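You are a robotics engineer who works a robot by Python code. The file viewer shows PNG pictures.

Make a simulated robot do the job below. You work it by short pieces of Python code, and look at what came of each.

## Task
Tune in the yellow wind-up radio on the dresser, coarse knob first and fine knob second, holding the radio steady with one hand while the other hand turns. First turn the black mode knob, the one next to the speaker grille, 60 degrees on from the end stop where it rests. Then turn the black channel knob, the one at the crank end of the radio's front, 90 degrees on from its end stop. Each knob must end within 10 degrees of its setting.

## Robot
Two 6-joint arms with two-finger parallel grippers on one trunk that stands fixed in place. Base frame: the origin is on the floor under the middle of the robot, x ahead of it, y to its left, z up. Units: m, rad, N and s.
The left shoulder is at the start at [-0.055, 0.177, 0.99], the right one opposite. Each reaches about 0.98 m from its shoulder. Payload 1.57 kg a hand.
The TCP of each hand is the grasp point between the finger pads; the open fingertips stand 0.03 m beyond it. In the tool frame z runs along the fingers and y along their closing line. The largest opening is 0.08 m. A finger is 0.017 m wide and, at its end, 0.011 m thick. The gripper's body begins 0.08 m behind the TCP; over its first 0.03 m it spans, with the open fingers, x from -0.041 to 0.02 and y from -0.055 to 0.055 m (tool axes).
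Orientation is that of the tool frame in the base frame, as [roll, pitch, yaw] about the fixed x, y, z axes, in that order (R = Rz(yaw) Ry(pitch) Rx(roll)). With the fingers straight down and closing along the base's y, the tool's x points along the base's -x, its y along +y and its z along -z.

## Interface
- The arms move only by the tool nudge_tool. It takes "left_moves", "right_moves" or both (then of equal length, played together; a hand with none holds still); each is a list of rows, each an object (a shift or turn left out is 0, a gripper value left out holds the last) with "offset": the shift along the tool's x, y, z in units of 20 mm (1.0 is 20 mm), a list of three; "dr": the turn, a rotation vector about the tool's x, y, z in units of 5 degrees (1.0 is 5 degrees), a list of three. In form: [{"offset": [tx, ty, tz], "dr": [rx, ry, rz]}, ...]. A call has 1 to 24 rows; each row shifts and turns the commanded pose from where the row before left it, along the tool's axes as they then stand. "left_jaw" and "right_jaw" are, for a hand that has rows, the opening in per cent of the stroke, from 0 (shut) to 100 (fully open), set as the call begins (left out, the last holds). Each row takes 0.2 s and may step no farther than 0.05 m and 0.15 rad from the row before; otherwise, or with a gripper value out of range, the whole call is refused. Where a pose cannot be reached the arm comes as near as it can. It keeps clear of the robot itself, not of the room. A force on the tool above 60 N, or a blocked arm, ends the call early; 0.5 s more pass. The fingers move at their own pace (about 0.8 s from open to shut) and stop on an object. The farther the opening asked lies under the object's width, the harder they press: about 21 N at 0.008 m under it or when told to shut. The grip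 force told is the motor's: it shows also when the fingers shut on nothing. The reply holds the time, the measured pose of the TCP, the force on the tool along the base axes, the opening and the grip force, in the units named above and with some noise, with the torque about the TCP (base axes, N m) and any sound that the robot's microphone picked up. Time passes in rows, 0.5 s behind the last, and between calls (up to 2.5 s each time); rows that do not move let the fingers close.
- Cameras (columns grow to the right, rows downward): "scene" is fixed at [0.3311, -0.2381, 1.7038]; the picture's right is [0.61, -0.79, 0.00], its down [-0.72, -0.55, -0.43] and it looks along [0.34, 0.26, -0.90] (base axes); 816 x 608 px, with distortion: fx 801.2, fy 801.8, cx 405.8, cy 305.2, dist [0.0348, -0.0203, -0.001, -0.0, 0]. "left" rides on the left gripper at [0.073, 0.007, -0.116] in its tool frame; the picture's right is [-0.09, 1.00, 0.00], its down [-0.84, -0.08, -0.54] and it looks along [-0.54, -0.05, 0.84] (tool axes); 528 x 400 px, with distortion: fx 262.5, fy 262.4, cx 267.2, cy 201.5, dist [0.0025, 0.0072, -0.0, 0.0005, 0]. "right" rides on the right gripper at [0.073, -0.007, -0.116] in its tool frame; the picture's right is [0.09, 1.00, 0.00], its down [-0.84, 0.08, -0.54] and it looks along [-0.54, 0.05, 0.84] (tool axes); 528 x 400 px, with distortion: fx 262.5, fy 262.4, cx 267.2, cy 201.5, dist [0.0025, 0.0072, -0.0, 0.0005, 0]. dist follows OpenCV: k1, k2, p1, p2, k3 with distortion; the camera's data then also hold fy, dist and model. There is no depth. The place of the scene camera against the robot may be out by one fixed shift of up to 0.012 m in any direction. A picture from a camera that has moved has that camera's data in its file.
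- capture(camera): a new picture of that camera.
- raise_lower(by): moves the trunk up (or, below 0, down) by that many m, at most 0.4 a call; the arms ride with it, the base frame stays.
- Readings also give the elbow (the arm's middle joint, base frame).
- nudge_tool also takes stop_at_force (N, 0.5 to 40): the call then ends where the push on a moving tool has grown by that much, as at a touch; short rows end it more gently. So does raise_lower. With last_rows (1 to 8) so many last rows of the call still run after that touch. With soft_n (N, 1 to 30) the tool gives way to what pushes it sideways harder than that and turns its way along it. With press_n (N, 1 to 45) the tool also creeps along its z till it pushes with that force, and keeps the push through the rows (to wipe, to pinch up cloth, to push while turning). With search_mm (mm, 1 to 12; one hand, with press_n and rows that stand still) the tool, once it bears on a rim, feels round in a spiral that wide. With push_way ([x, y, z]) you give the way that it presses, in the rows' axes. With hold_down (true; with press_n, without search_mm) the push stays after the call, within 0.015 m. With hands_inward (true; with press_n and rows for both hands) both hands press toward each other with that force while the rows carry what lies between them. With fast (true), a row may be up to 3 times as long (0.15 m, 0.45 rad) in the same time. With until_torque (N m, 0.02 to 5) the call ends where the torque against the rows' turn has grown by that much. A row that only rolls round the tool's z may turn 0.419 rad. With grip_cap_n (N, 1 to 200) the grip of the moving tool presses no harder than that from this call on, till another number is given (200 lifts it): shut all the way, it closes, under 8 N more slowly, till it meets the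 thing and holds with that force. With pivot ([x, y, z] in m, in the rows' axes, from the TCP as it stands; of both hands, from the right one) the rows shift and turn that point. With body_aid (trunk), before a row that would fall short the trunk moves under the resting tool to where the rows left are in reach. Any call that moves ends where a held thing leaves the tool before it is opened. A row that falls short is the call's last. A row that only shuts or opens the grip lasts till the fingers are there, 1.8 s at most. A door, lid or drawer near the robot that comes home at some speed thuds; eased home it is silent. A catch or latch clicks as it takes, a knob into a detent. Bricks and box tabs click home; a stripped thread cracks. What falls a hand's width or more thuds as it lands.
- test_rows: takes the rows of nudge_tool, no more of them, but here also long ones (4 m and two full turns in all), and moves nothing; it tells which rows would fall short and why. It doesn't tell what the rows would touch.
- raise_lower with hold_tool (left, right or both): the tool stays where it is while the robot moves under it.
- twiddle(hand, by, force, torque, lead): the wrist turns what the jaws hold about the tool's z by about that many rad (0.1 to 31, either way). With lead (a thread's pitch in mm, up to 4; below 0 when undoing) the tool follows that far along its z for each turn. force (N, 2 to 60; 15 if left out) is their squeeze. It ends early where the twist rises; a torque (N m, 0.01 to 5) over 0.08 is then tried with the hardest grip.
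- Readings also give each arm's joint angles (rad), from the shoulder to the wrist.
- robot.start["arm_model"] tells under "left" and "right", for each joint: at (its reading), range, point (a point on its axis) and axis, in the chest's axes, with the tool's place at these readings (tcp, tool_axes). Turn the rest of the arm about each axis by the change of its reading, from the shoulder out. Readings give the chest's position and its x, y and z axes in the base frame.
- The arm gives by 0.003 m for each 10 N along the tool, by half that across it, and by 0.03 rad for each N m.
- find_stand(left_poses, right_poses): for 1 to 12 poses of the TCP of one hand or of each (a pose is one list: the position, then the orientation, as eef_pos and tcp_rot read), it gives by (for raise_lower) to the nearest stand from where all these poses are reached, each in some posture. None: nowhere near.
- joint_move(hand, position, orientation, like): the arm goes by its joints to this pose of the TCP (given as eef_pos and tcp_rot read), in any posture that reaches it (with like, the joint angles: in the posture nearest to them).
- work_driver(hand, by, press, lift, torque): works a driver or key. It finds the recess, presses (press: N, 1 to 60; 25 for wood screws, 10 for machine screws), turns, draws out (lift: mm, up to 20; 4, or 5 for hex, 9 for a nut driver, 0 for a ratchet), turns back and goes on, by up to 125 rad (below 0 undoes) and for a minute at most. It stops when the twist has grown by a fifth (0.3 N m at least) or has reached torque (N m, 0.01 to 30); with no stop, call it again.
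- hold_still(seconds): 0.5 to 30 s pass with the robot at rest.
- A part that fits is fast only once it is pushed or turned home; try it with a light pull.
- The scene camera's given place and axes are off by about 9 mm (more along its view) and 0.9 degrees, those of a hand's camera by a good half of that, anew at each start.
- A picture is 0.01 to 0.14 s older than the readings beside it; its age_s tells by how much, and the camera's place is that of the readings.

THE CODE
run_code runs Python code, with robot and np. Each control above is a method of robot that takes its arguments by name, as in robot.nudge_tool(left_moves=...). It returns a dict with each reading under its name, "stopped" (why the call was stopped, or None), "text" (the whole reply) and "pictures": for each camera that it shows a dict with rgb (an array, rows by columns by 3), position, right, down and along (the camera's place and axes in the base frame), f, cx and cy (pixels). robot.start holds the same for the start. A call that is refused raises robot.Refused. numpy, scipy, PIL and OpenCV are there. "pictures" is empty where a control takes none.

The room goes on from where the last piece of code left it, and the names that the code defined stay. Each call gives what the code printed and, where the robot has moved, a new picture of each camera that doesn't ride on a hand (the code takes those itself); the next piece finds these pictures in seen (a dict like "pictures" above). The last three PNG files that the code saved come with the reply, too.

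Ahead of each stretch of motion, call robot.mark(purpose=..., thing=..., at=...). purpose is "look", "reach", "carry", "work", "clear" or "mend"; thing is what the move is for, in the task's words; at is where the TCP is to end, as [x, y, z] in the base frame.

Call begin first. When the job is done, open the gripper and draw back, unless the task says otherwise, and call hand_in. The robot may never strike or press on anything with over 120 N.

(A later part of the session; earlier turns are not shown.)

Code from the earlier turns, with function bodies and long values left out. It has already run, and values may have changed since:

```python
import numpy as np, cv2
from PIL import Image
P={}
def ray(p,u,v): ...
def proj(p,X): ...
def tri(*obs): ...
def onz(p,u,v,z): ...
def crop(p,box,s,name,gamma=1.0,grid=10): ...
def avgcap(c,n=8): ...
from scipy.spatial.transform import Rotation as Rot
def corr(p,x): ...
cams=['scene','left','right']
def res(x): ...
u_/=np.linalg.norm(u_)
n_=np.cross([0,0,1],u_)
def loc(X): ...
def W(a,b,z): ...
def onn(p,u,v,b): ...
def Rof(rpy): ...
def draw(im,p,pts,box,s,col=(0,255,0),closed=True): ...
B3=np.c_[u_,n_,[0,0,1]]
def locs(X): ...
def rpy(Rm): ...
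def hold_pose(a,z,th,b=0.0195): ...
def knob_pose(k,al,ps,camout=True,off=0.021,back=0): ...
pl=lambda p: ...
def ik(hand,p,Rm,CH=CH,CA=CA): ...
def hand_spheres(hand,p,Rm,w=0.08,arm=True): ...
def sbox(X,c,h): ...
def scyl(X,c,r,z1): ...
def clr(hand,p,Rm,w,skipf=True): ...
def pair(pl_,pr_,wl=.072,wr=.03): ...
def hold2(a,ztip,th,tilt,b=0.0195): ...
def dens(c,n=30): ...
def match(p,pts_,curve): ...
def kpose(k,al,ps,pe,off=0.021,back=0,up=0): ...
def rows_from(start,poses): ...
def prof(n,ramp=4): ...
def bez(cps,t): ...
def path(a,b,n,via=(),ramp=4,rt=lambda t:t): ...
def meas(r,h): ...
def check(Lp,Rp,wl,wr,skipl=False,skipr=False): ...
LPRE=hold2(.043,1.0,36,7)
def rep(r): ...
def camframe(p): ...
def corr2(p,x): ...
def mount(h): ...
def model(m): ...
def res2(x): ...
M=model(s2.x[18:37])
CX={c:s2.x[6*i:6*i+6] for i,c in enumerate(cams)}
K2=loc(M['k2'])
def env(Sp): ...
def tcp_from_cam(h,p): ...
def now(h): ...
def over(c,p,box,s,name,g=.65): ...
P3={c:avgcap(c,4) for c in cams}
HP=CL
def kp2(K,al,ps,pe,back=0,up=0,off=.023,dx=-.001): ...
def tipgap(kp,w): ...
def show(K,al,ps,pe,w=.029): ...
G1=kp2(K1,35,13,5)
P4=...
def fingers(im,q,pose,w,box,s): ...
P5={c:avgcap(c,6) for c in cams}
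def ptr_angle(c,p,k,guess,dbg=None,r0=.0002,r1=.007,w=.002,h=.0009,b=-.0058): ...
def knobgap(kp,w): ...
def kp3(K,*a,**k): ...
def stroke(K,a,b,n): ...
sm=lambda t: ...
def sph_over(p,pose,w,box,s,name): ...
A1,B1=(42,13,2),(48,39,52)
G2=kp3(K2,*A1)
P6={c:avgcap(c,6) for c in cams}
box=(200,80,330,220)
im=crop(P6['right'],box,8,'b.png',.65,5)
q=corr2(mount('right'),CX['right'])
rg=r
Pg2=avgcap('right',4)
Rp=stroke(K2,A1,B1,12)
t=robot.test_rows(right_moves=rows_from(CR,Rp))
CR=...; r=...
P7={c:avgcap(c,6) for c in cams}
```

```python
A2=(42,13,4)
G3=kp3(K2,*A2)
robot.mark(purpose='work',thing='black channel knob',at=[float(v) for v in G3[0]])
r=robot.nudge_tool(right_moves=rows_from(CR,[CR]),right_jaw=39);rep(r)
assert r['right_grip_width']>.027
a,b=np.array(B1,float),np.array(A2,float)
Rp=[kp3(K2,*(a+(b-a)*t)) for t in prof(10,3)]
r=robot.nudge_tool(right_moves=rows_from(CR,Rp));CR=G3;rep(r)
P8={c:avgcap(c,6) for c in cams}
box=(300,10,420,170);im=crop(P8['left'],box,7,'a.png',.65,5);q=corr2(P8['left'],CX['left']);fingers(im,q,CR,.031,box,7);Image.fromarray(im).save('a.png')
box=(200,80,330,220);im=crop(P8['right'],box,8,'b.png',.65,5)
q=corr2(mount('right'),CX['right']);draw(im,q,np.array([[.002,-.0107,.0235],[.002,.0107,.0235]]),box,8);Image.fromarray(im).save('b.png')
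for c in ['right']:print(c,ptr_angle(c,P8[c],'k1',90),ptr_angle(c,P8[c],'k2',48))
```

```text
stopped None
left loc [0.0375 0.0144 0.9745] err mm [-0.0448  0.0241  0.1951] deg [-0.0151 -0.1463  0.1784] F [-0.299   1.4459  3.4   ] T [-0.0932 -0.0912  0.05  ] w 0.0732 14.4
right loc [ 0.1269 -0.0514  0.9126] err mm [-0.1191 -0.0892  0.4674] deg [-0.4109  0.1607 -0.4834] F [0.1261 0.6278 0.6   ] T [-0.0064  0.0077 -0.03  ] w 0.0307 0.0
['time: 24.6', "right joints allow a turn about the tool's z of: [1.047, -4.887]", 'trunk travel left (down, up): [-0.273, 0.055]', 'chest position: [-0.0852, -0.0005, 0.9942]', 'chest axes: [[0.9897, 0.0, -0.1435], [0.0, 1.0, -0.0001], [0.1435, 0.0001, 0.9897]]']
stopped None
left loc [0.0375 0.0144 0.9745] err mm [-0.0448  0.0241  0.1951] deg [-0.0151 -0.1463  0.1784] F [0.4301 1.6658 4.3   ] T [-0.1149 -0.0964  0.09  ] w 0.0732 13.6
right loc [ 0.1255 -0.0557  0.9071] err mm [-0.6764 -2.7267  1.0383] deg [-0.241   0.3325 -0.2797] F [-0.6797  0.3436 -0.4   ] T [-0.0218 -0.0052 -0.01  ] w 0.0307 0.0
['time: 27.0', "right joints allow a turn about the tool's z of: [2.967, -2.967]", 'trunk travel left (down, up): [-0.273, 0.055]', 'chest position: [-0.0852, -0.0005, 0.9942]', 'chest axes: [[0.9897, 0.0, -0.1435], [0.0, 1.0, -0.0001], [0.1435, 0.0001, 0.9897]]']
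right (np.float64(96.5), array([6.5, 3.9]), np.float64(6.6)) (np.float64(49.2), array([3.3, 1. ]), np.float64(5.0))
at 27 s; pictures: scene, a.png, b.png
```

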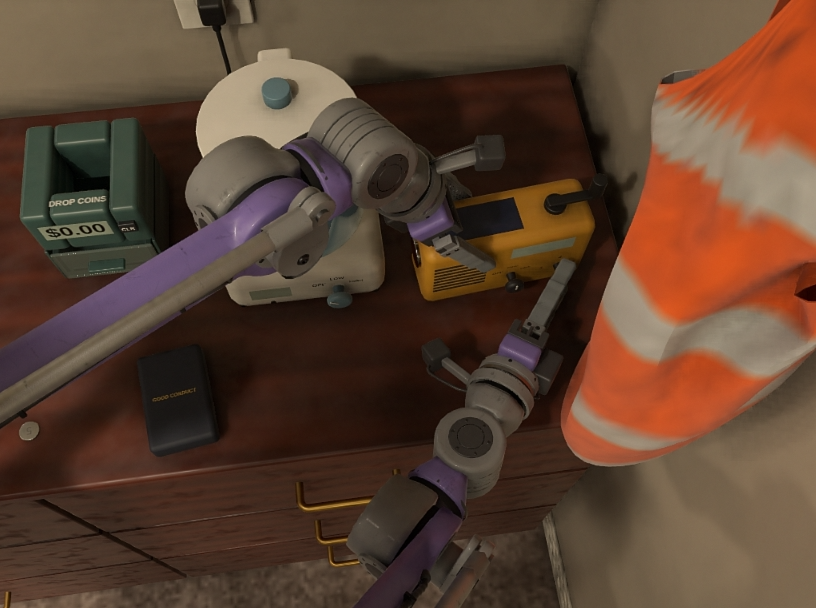

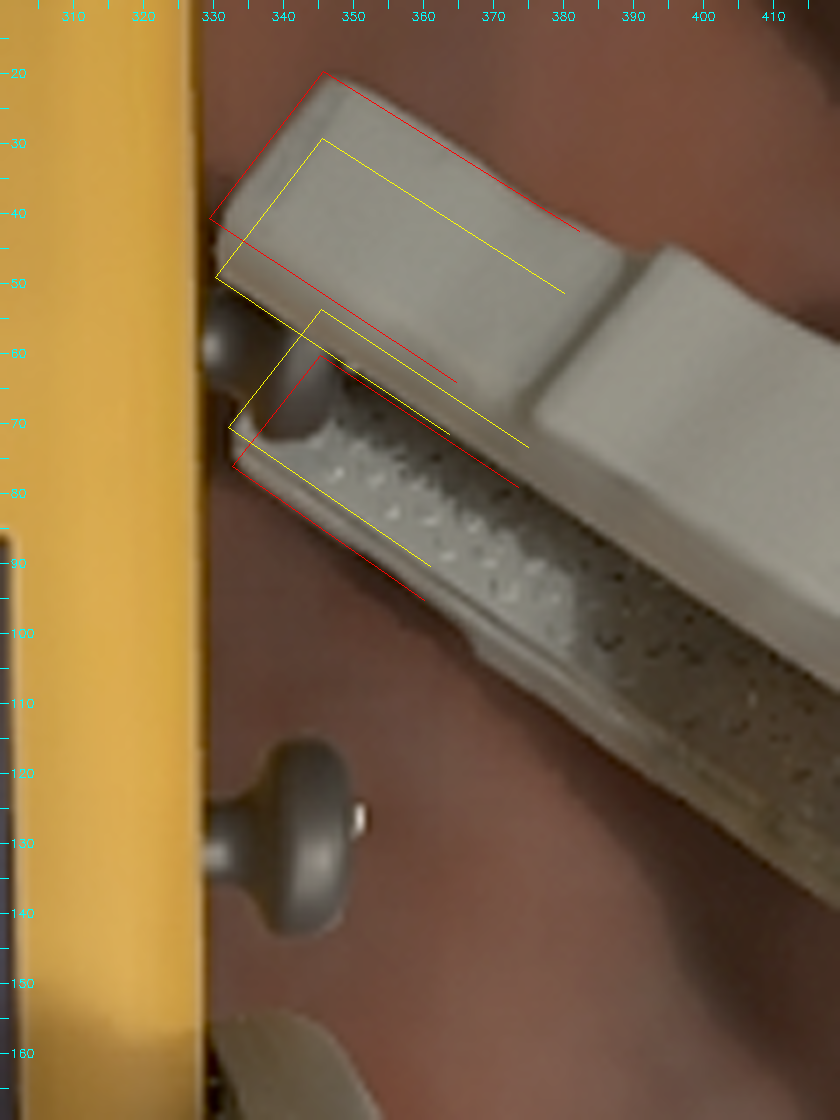

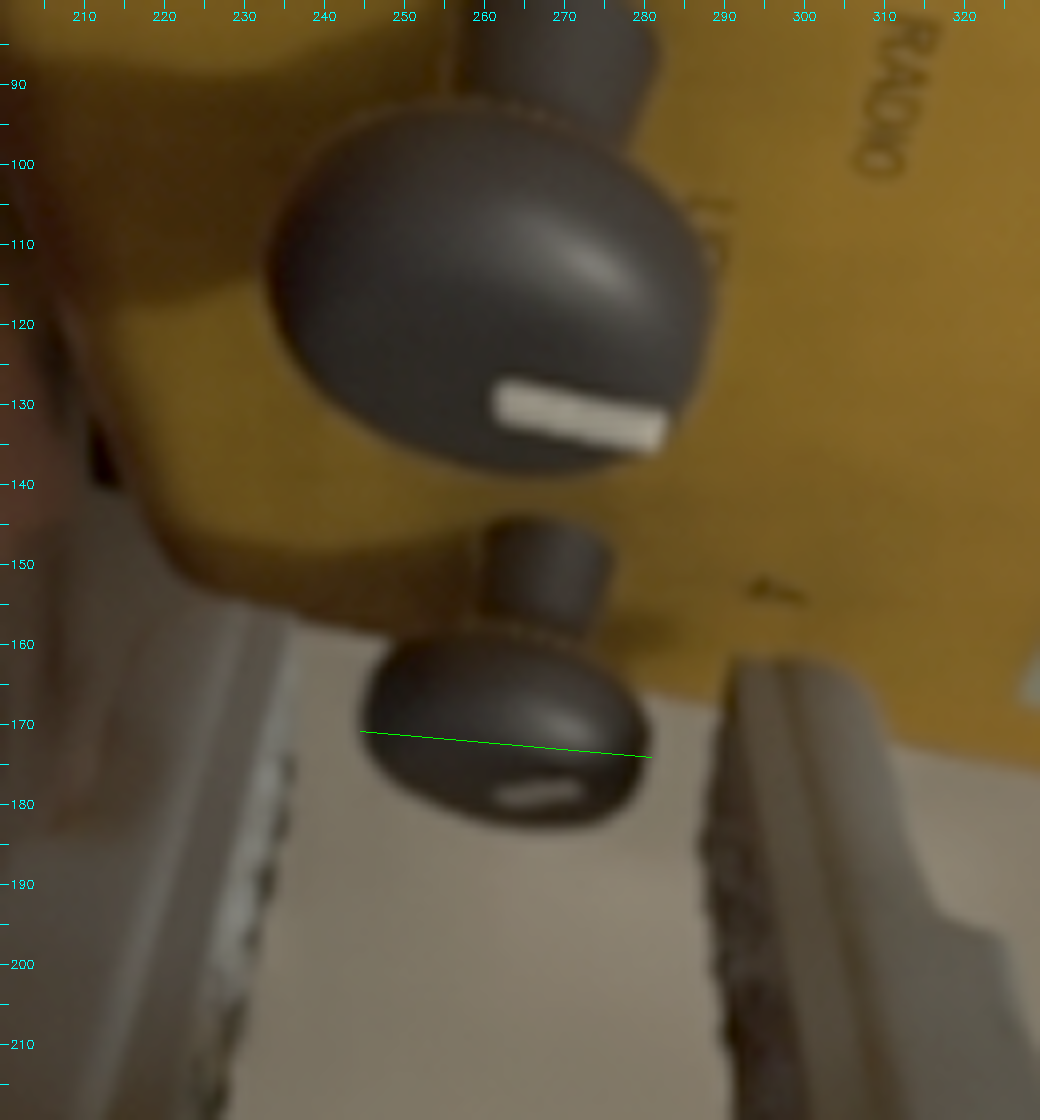

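```python
kw=dict(r0=.0006,r1=.0082,b=-.0062)
for nm,p,g1,g2 in [('P4',P4,30,0),('P5',P5,90,0),('P6',P6,90,0),('P7',P7,90,48),('P8',P8,90,48)]:print(nm,ptr_angle('right',p['right'],'k1',g1,**kw),ptr_angle('right',p['right'],'k2',g2,**kw))
CR=(G3[0]-.0012*n_,G3[1])
B2=(47,38,46.5)
Rp=stroke(K2,A2,B2,11)
print([clr('right',*k,.021)[0]['vest'][0] for k in Rp],[pair(HP,k)[0] for k in Rp])
robot.mark(purpose='work',thing='black channel knob',at=[float(v) for v in Rp[-1][0]])
r=robot.nudge_tool(right_moves=rows_from(CR,[G3,G3]),right_jaw=0);CR=G3;rep(r);rg=r
Pg3=avgcap('right',4);print(ptr_angle('right',Pg3,'k2',48,**kw))
t=robot.test_rows(right_moves=rows_from(CR,Rp));print(t['text'])
if t['text'].startswith('every') and .016<r['right_grip_width']<.024 and r['right_gripper_force']>8:
    r=robot.nudge_tool(right_moves=rows_from(CR,Rp),stop_at_force=12)
    CR=Rp[-1];rep(r)
    print('turned',np.degrees(Rot.from_matrix(meas(r,'right')[1]@meas(rg,'right')[1].T).as_rotvec())@B3)
P9={c:avgcap(c,8) for c in cams}
over('left',P9['left'],(280,10,420,170),7,'a.png');over('right',P9['right'],(130,60,370,260),5,'b.png')
for c in ['right','scene']:print(c,ptr_angle(c,P9[c],'k1',90,**kw),ptr_angle(c,P9[c],'k2',90,**kw))
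```

```text
P4 (np.float64(30.8), array([1.5, 0.7]), np.float64(10.0)) (np.float64(0.2), array([0.3, 0.2]), np.float64(4.1))
P5 (np.float64(90.6), array([ 1.2, -0.3]), np.float64(3.2)) (np.float64(-5.0), array([0.3, 0.1]), np.float64(2.6))
P6 (np.float64(92.0), array([3.1, 3.6]), np.float64(5.5)) (np.float64(0.6), array([0.3, 1.4]), np.float64(2.8))
P7 (np.float64(92.5), array([ 4.2, -2.8]), np.float64(5.3)) (np.float64(44.2), array([ 1.6, -2.3]), np.float64(3.4))
P8 (np.float64(95.8), array([5.3, 2.7]), np.float64(4.9)) (np.float64(45.3), array([2.6, 0.3]), np.float64(5.9))
[0.019, 0.018, 0.017, 0.016, 0.015, 0.014, 0.013, 0.012, 0.011, 0.011, 0.01] [0.057, 0.058, 0.055, 0.048, 0.04, 0.033, 0.026, 0.021, 0.016, 0.015, 0.014]
stopped None
left loc [0.0376 0.0145 0.9745] err mm [0.0318 0.0884 0.1951] deg [-0.1142 -0.1469  0.121 ] F [0.6971 2.2813 3.7   ] T [-0.1023 -0.0336  0.03  ] w 0.0732 13.7
right loc [ 0.1259 -0.0535  0.9063] err mm [-0.2735 -0.5616  0.2383] deg [-0.2738  0.2075  0.1233] F [ 0.257  -0.3065  0.4   ] T [ 0.0064 -0.0077 -0.05  ] w 0.0208 12.1
['time: 28.1', "right joints allow a turn about the tool's z of: [2.967, -2.967]", 'trunk travel left (down, up): [-0.273, 0.055]', 'chest position: [-0.0851, -0.0006, 0.9942]', 'chest axes: [[0.9896, 0.0, -0.1436], [0.0, 1.0, 0.0], [0.1436, 0.0, 0.9896]]']
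(np.float64(44.5), array([ 3.1, -0.1]), np.float64(5.9))
every row is in reach
stopped None
left loc [0.0375 0.0144 0.9746] err mm [ 0.0195 -0.0525  0.2951] deg [-0.1144 -0.1468  0.0064] F [-0.1087  1.997   3.5   ] T [-0.1073 -0.09    0.02  ] w 0.0731 14.1
right loc [ 0.1278 -0.0527  0.9125] err mm [ 0.5901 -1.0532  0.6311] deg [-0.1204 -0.0533 -0.1092] F [-0.3312 -0.5388 -1.    ] T [-0.0539  0.0331  0.06  ] w 0.0208 12.4
['time: 30.6', "right joints allow a turn about the tool's z of: [1.222, -4.712]", 'trunk travel left (down, up): [-0.273, 0.055]', 'chest position: [-0.0851, -0.0005, 0.9942]', 'chest axes: [[0.9896, 0.0, -0.1436], [0.0, 1.0, -0.0001], [0.1436, 0.0001, 0.9896]]']
turned [ 13.6931  41.9034 -12.415 ]
right (np.float64(92.7), array([7.4, 1.4]), np.float64(2.9)) (np.float64(94.0), array([4.8, 0. ]), np.float64(4.3))
scene (np.float64(91.8), array([ 0.5, -0.9]), np.float64(3.3)) (np.float64(101.5), array([-1.6,  0.8]), np.float64(9.2))
at 31 s; pictures: scene, a.png, b.png
```

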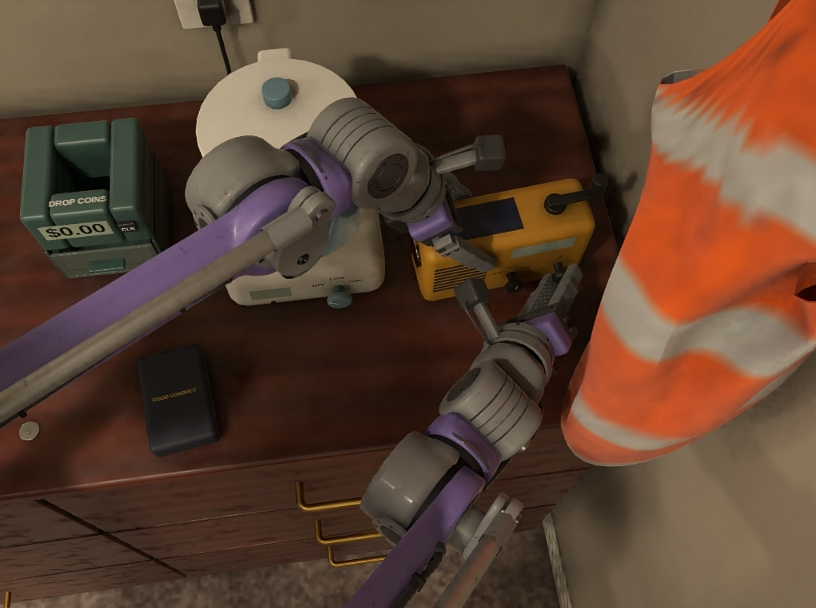

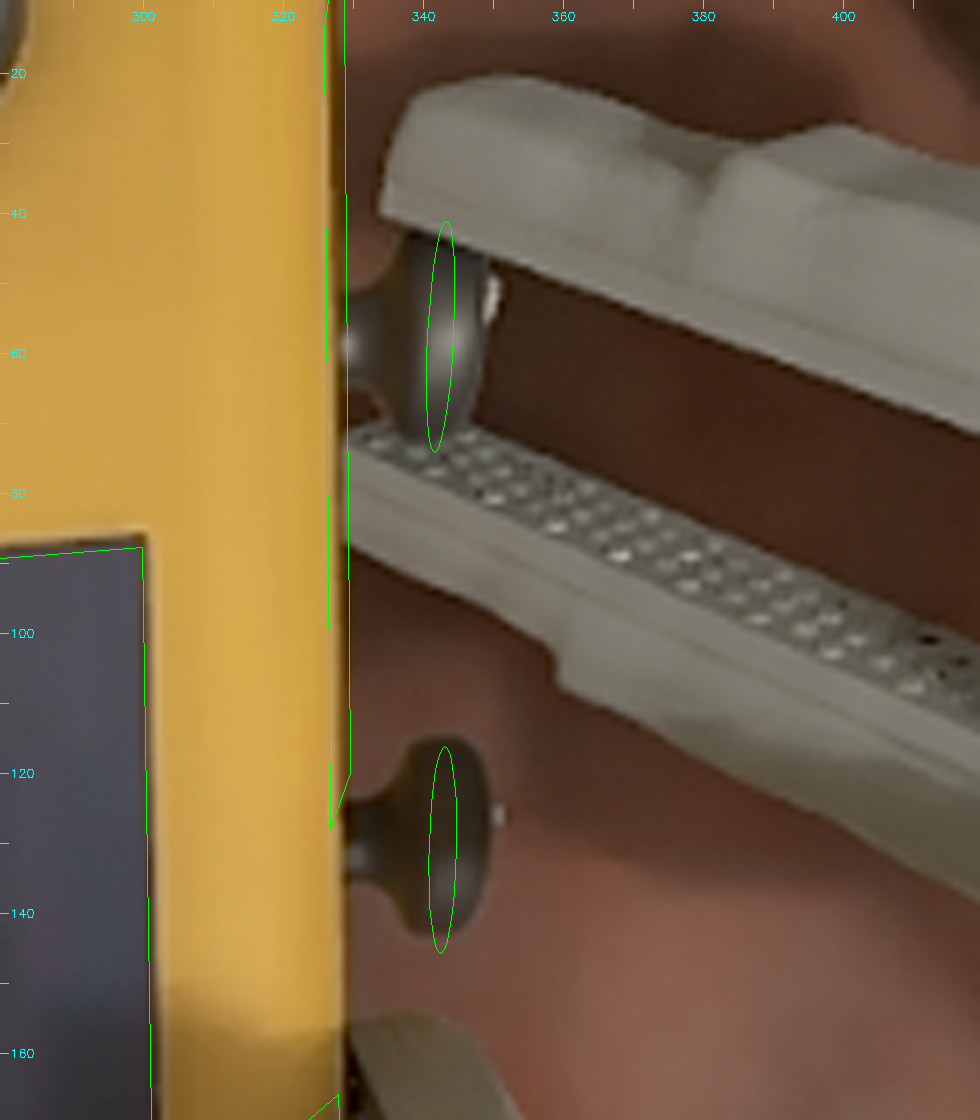

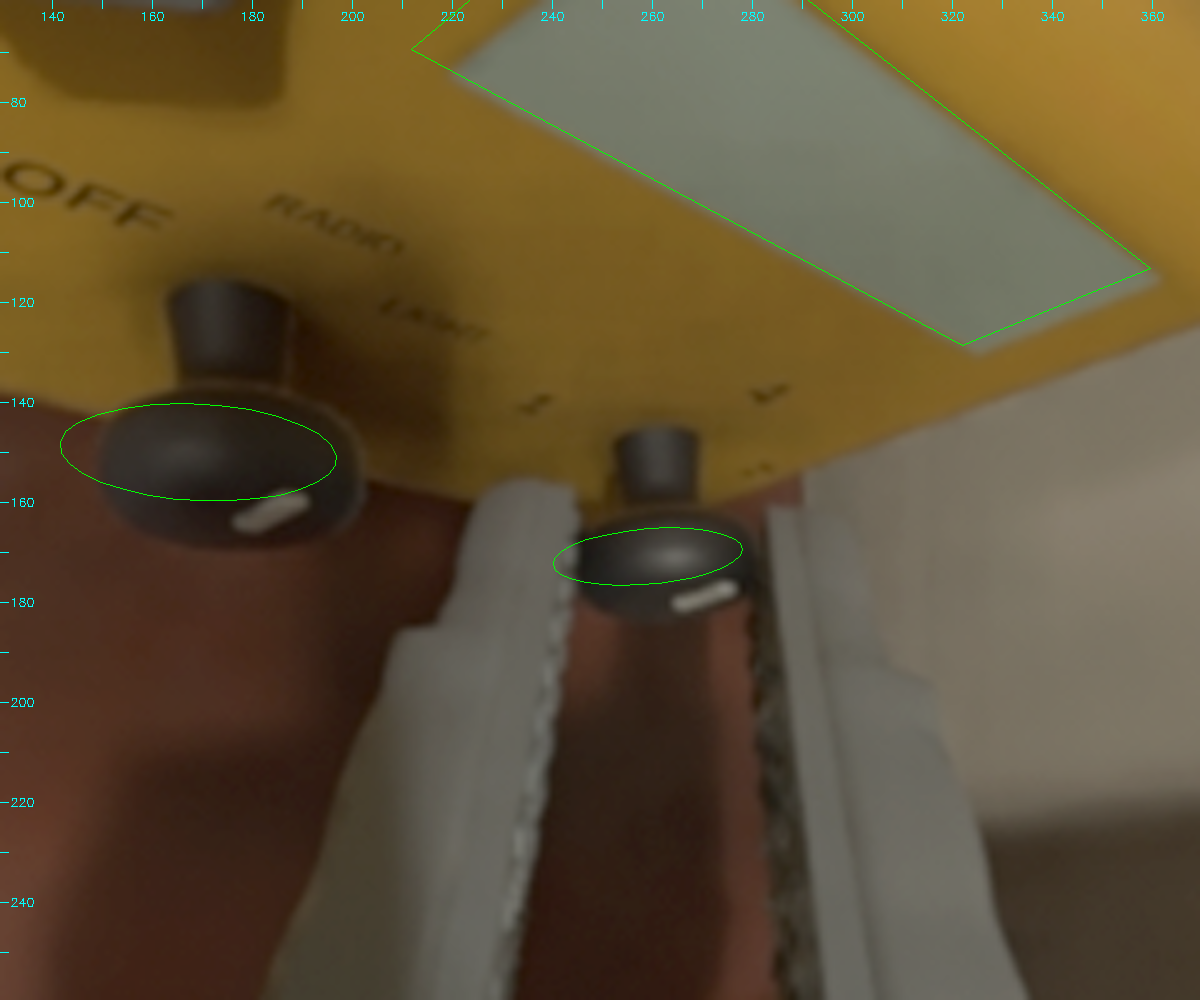

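```python
def ref(c,p,k,cen,half,s,angs=(80,90,100)):
    q=corr2(p,CX[c]);d=np.array(cen)-proj(q,M[k])[0]
    box=(int(cen[0])-half,int(cen[1])-half,int(cen[0])+half,int(cen[1])+half);im=crop(p,box,s,'tmp.jpg',.6,0)
    for a,col in zip(angs,[(255,0,0),(0,255,0),(0,128,255)]):
        th=np.radians(a);e=-np.cos(th)*u_+np.sin(th)*np.array([0,0,1.])
        draw(im,q,np.array([M[k]-.0056*n_,M[k]-.0056*n_+.0082*e]),(box[0]-d[0],box[1]-d[1]),s,col)
    return im
a=[ref('left',P3['left'],'k2',(342.8,56.4),20,14,(-10,0,10)),ref('left',P9['left'],'k2',(341.6,56.4),20,14)]
b=[ref('right',P9['right'],'k1',(175.7,152.8),28,10),ref('right',P9['right'],'k2',(262.8,172.2),20,14)]
Image.fromarray(np.vstack([np.hstack(a),np.hstack(b)])).save('a.png')
```

```text
at 31 s; pictures: a.png
```

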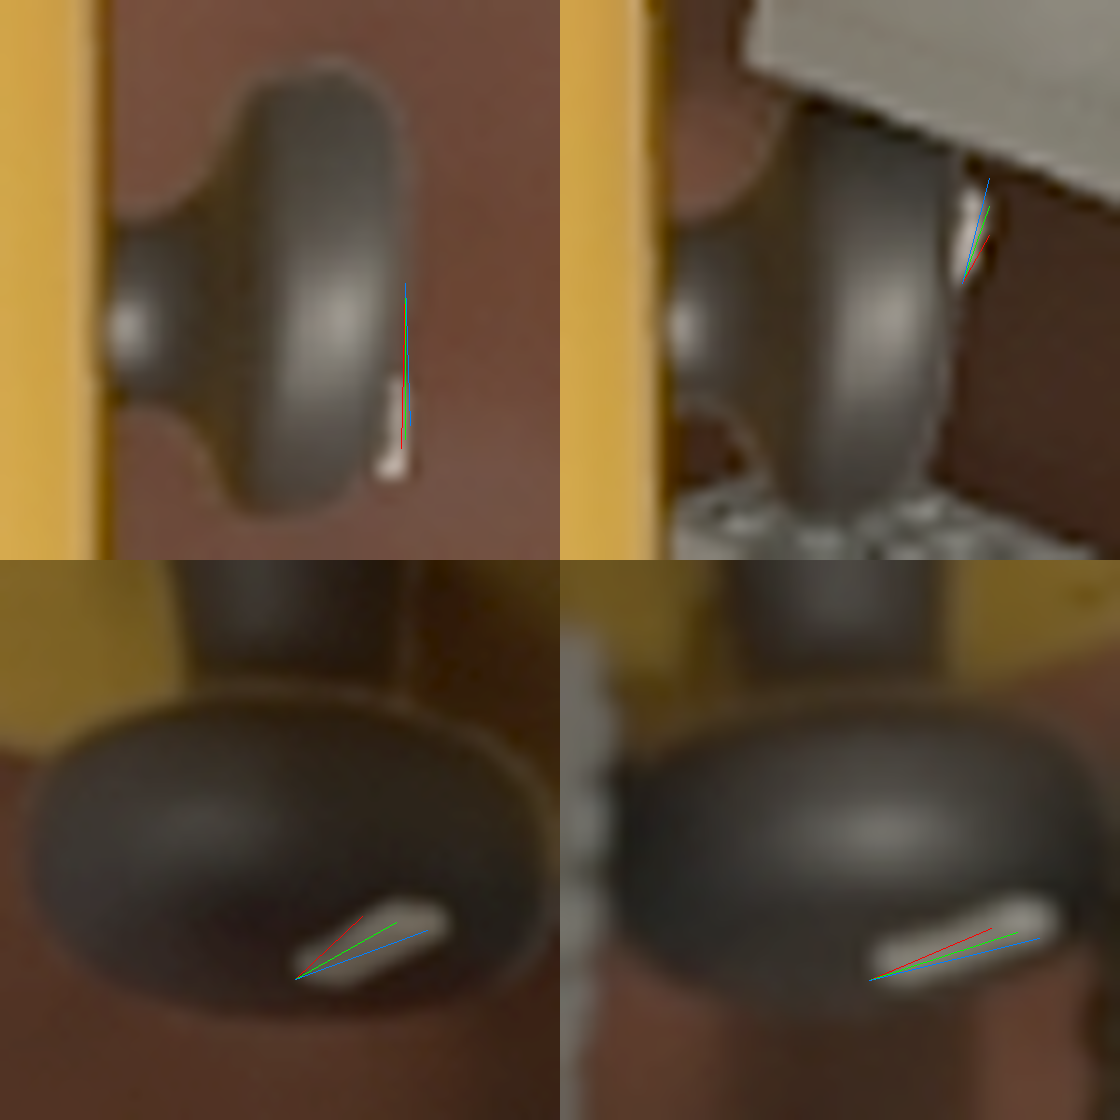

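```python
CL=now('left')
RE=(W(.01,-.15,.965),CR[1])
Rp=path(CR,RE,14,via=[CR[0]-.07*CR[1][:,2]],ramp=3)
LE=(W(.0,-.035,1.08),LPRE[1])
Lp=[CL]*4+path(CL,LE,10,via=[CL[0]+np.array([0,0,.05])-.001*n_,W(.035,.012,1.06)],ramp=3)
check(Lp,Rp,.08,.034);print([knobgap(k,.034) for k in Rp],tipgap(CR,.034))
t=robot.test_rows(left_moves=rows_from(CL,Lp),right_moves=rows_from(CR,Rp));print(t['text'])
mn=min(min(v[0] for v in clr('left',*k,.08,False)[0].values()) for k in Lp);mp=min(pair(l,q)[0] for l,q in zip(Lp,Rp));print(mn,mp)
if t['text'].startswith('every') and mn>0.001 and mp>.008:
    robot.mark(purpose='clear',thing='black channel knob',at=[float(v) for v in CR[0]])
    r=robot.nudge_tool(right_moves=rows_from(CR,[CR]),right_jaw=43);assert r['right_grip_width']>.028
    robot.mark(purpose='clear',thing='yellow wind-up radio',at=[float(v) for v in LE[0]])
    r=robot.nudge_tool(left_moves=rows_from(CL,Lp),right_moves=rows_from(CR,Rp),left_jaw=100);CL,CR=LE,RE;rep(r)
    PE={c:avgcap(c,8) for c in cams}
    over('scene',PE['scene'],(400,160,620,320),6,'a.png');crop(PE['right'],(160,60,360,220),6,'b.png',.65)
    for c in ['right','scene']:print(c,ptr_angle(c,PE[c],'k1',90,**kw),ptr_angle(c,PE[c],'k2',90,**kw))
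    Image.fromarray(np.clip(3*np.abs(PE['scene']['rgb'].astype(int)-P['scene']['rgb']),0,255).astype(np.uint8)).save('c.png')
```

```text
0 L radio (0.003, 'finger') 0.622 | R radio (0.007, 'finger') vest 0.011 [ 39. 119.  24.  20. 104.] | (0.012, 'finger', 'cam')
1 L radio (0.003, 'finger') 0.622 | R vest (0.011, 'body') vest 0.011 [ 38. 120.  24.  20. 103.] | (0.016, 'body', 'cam')
2 L radio (0.003, 'finger') 0.622 | R vest (0.012, 'body') vest 0.012 [ 36. 121.  24.  21. 103.] | (0.022, 'body', 'cam')
3 L radio (0.003, 'finger') 0.622 | R vest (0.013, 'body') vest 0.013 [ 34. 122.  25.  21. 103.] | (0.03, 'body', 'cam')
4 L radio (0.003, 'finger') 0.623 | R vest (0.016, 'body') vest 0.016 [ 32. 122.  25.  21. 103.] | (0.038, 'body', 'cam')
5 L radio (0.004, 'finger') 0.624 | R vest (0.017, 'body') vest 0.017 [ 30. 123.  25.  21. 103.] | (0.048, 'body', 'cam')
6 L radio (0.013, 'finger') 0.626 | R vest (0.021, 'body') vest 0.021 [ 28. 124.  25.  21. 103.] | (0.059, 'body', 'cam')
7 L blender (0.025, 'body') 0.627 | R vest (0.025, 'body') vest 0.025 [ 26. 124.  25.  21. 103.] | (0.07, 'body', 'cam')
8 L blender (0.029, 'body') 0.625 | R vest (0.031, 'body') vest 0.031 [ 24. 125.  25.  21. 103.] | (0.08, 'body', 'cam')
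9 L blender (0.034, 'body') 0.621 | R vest (0.037, 'body') vest 0.037 [ 22. 126.  24.  21. 103.] | (0.087, 'body', 'cam')
10 L blender (0.042, 'body') 0.614 | R vest (0.047, 'body') vest 0.047 [ 19. 126.  24.  20. 103.] | (0.091, 'finger', 'finger')
11 L blender (0.051, 'finger') 0.604 | R vest (0.055, 'finger') vest 0.055 [ 17. 127.  24.  20. 104.] | (0.092, 'body', 'cam')
12 L blender (0.053, 'finger') 0.595 | R vest (0.058, 'finger') vest 0.058 [ 16. 127.  23.  20. 104.] | (0.09, 'body', 'cam')
13 L blender (0.054, 'finger') 0.59 | R vest (0.06, 'finger') vest 0.06 [ 15. 128.  23.  20. 105.] | (0.089, 'body', 'cam')
[[0.0111, 0.006], [0.0106, 0.0084], [0.0105, 0.0158], [0.0103, 0.0253], [0.0158, 0.0361], [0.024, 0.0476], [0.0336, 0.0598], [0.0448, 0.0725], [0.057, 0.0856], [0.07, 0.0992], [0.0837, 0.1133], [0.0979, 0.1277], [0.1077, 0.1376], [0.1127, 0.1425]] 0.0016
every row is in reach
0.003 0.016
stopped None
left loc [ 0.0002 -0.0368  1.0805] err mm [ 0.1909 -1.8086  0.5   ] deg [ 0.2992  0.3613 -0.0786] F [-0.1038  0.435  -0.3   ] T [-0.004   0.0358 -0.02  ] w 0.0801 0.1
right loc [ 0.0101 -0.15    0.967 ] err mm [0.1354 0.0246 2.    ] deg [ 0.0581  0.0979 -0.1333] F [-0.4622  0.3955  0.1   ] T [ 0.0129 -0.0153 -0.01  ] w 0.0343 0.2
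['time: 34.5', "left joints allow a turn about the tool's z of: [5.585, -0.175]", "right joints allow a turn about the tool's z of: [1.222, -4.887]", 'trunk travel left (down, up): [-0.273, 0.055]', 'chest position: [-0.0852, -0.0006, 0.9942]', 'chest axes: [[0.9897, 0.0, -0.1435], [0.0, 1.0, 0.0], [0.1435, 0.0, 0.9897]]']
right (np.float64(95.8), array([ 2. , -0.6]), np.float64(5.1)) (np.float64(92.6), array([ 1.5, -0.8]), np.float64(2.7))
scene (np.float64(91.6), array([ 0.4, -1.1]), np.float64(9.7)) (np.float64(89.1), array([-0.1, -1.5]), np.float64(9.0))
at 35 s; pictures: scene, a.png, b.png, c.png
```

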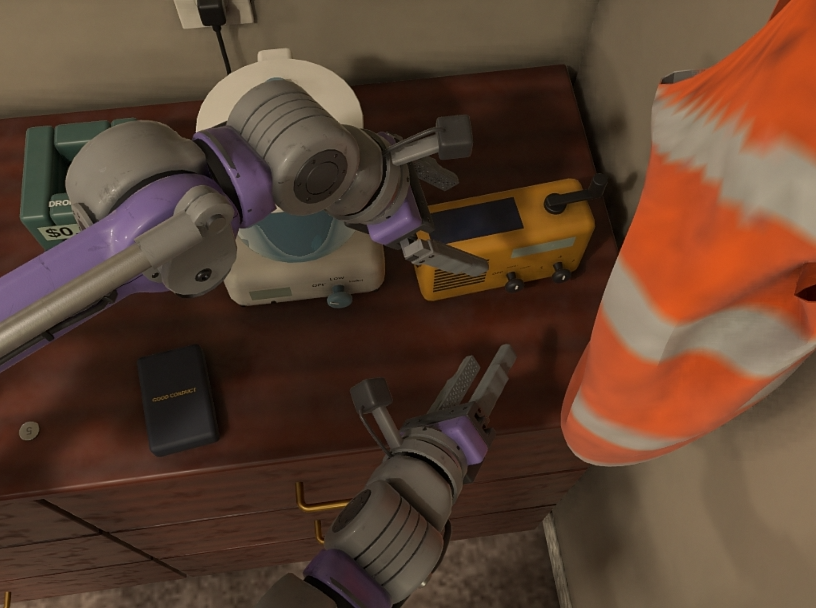

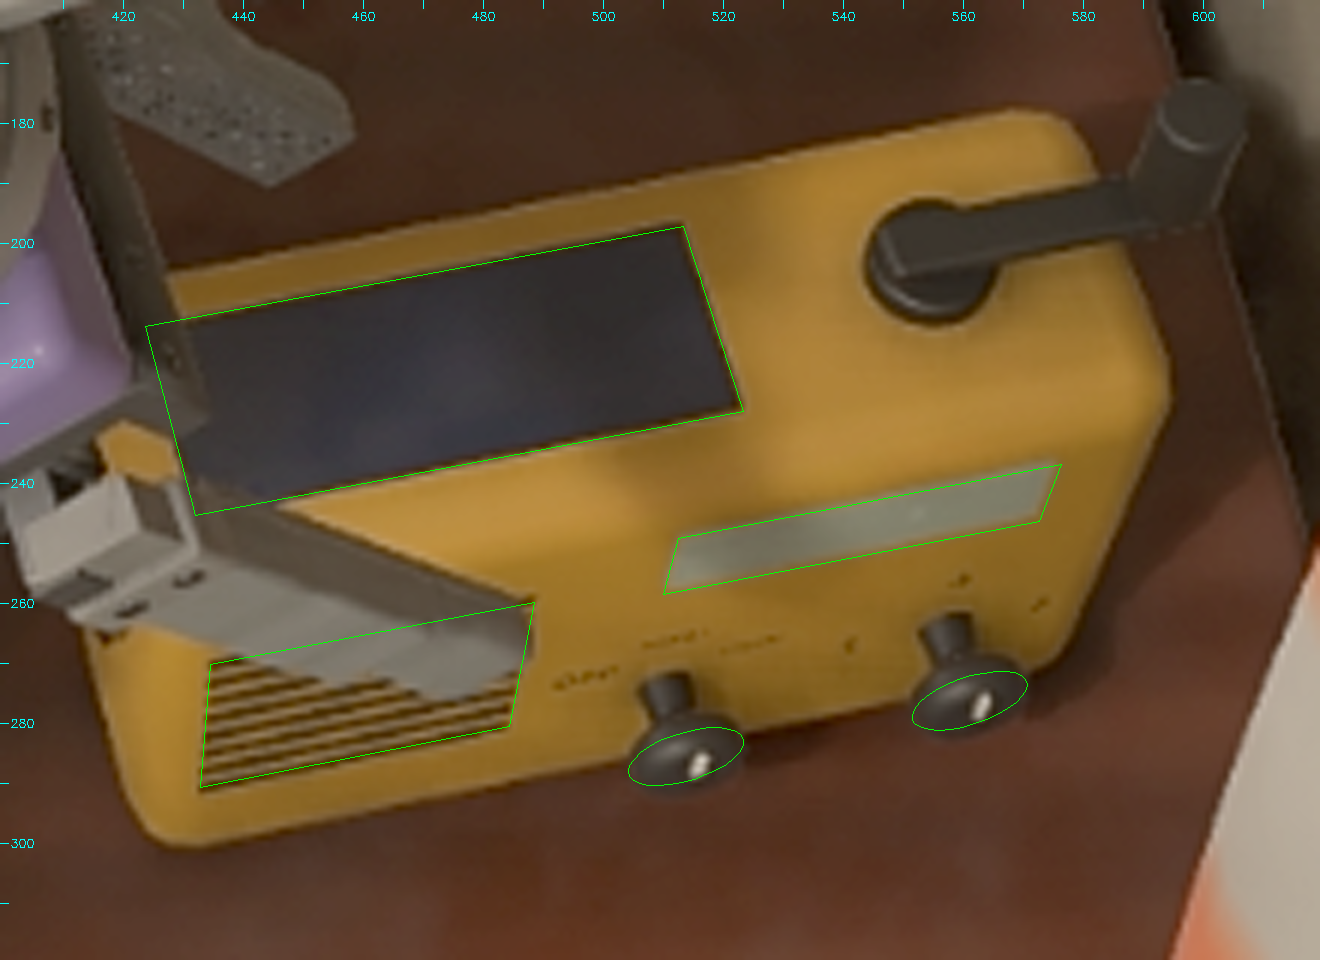

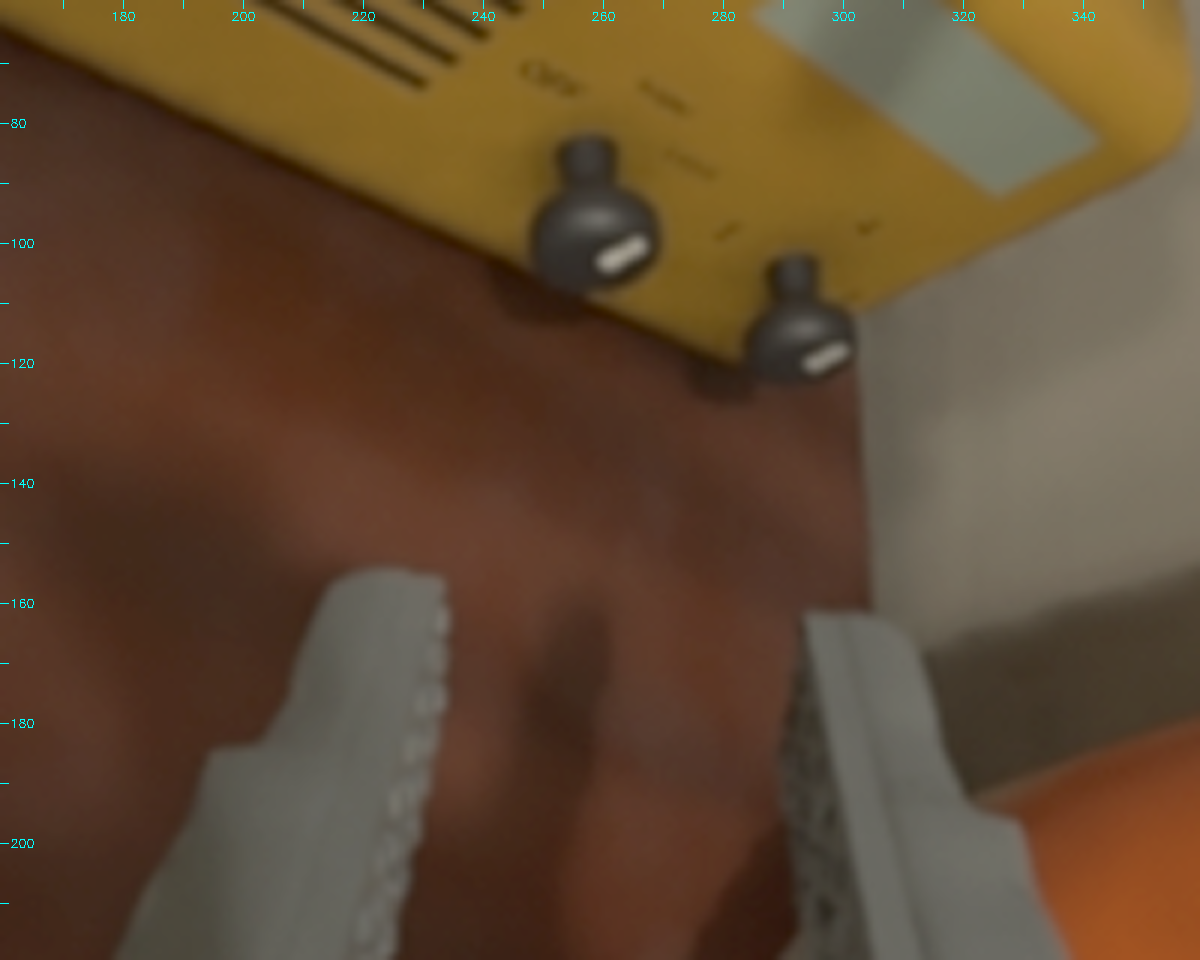

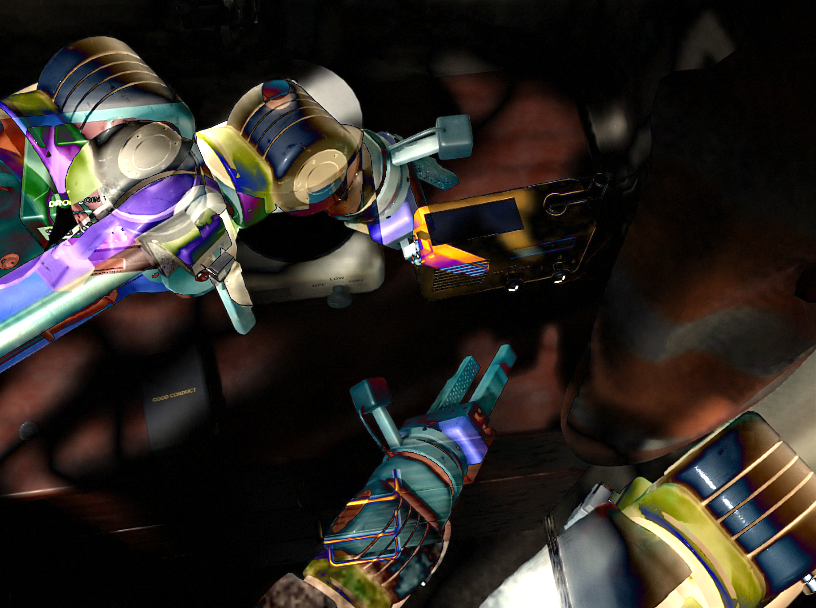

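Request:
hand_in()

```text
Handed in.
```

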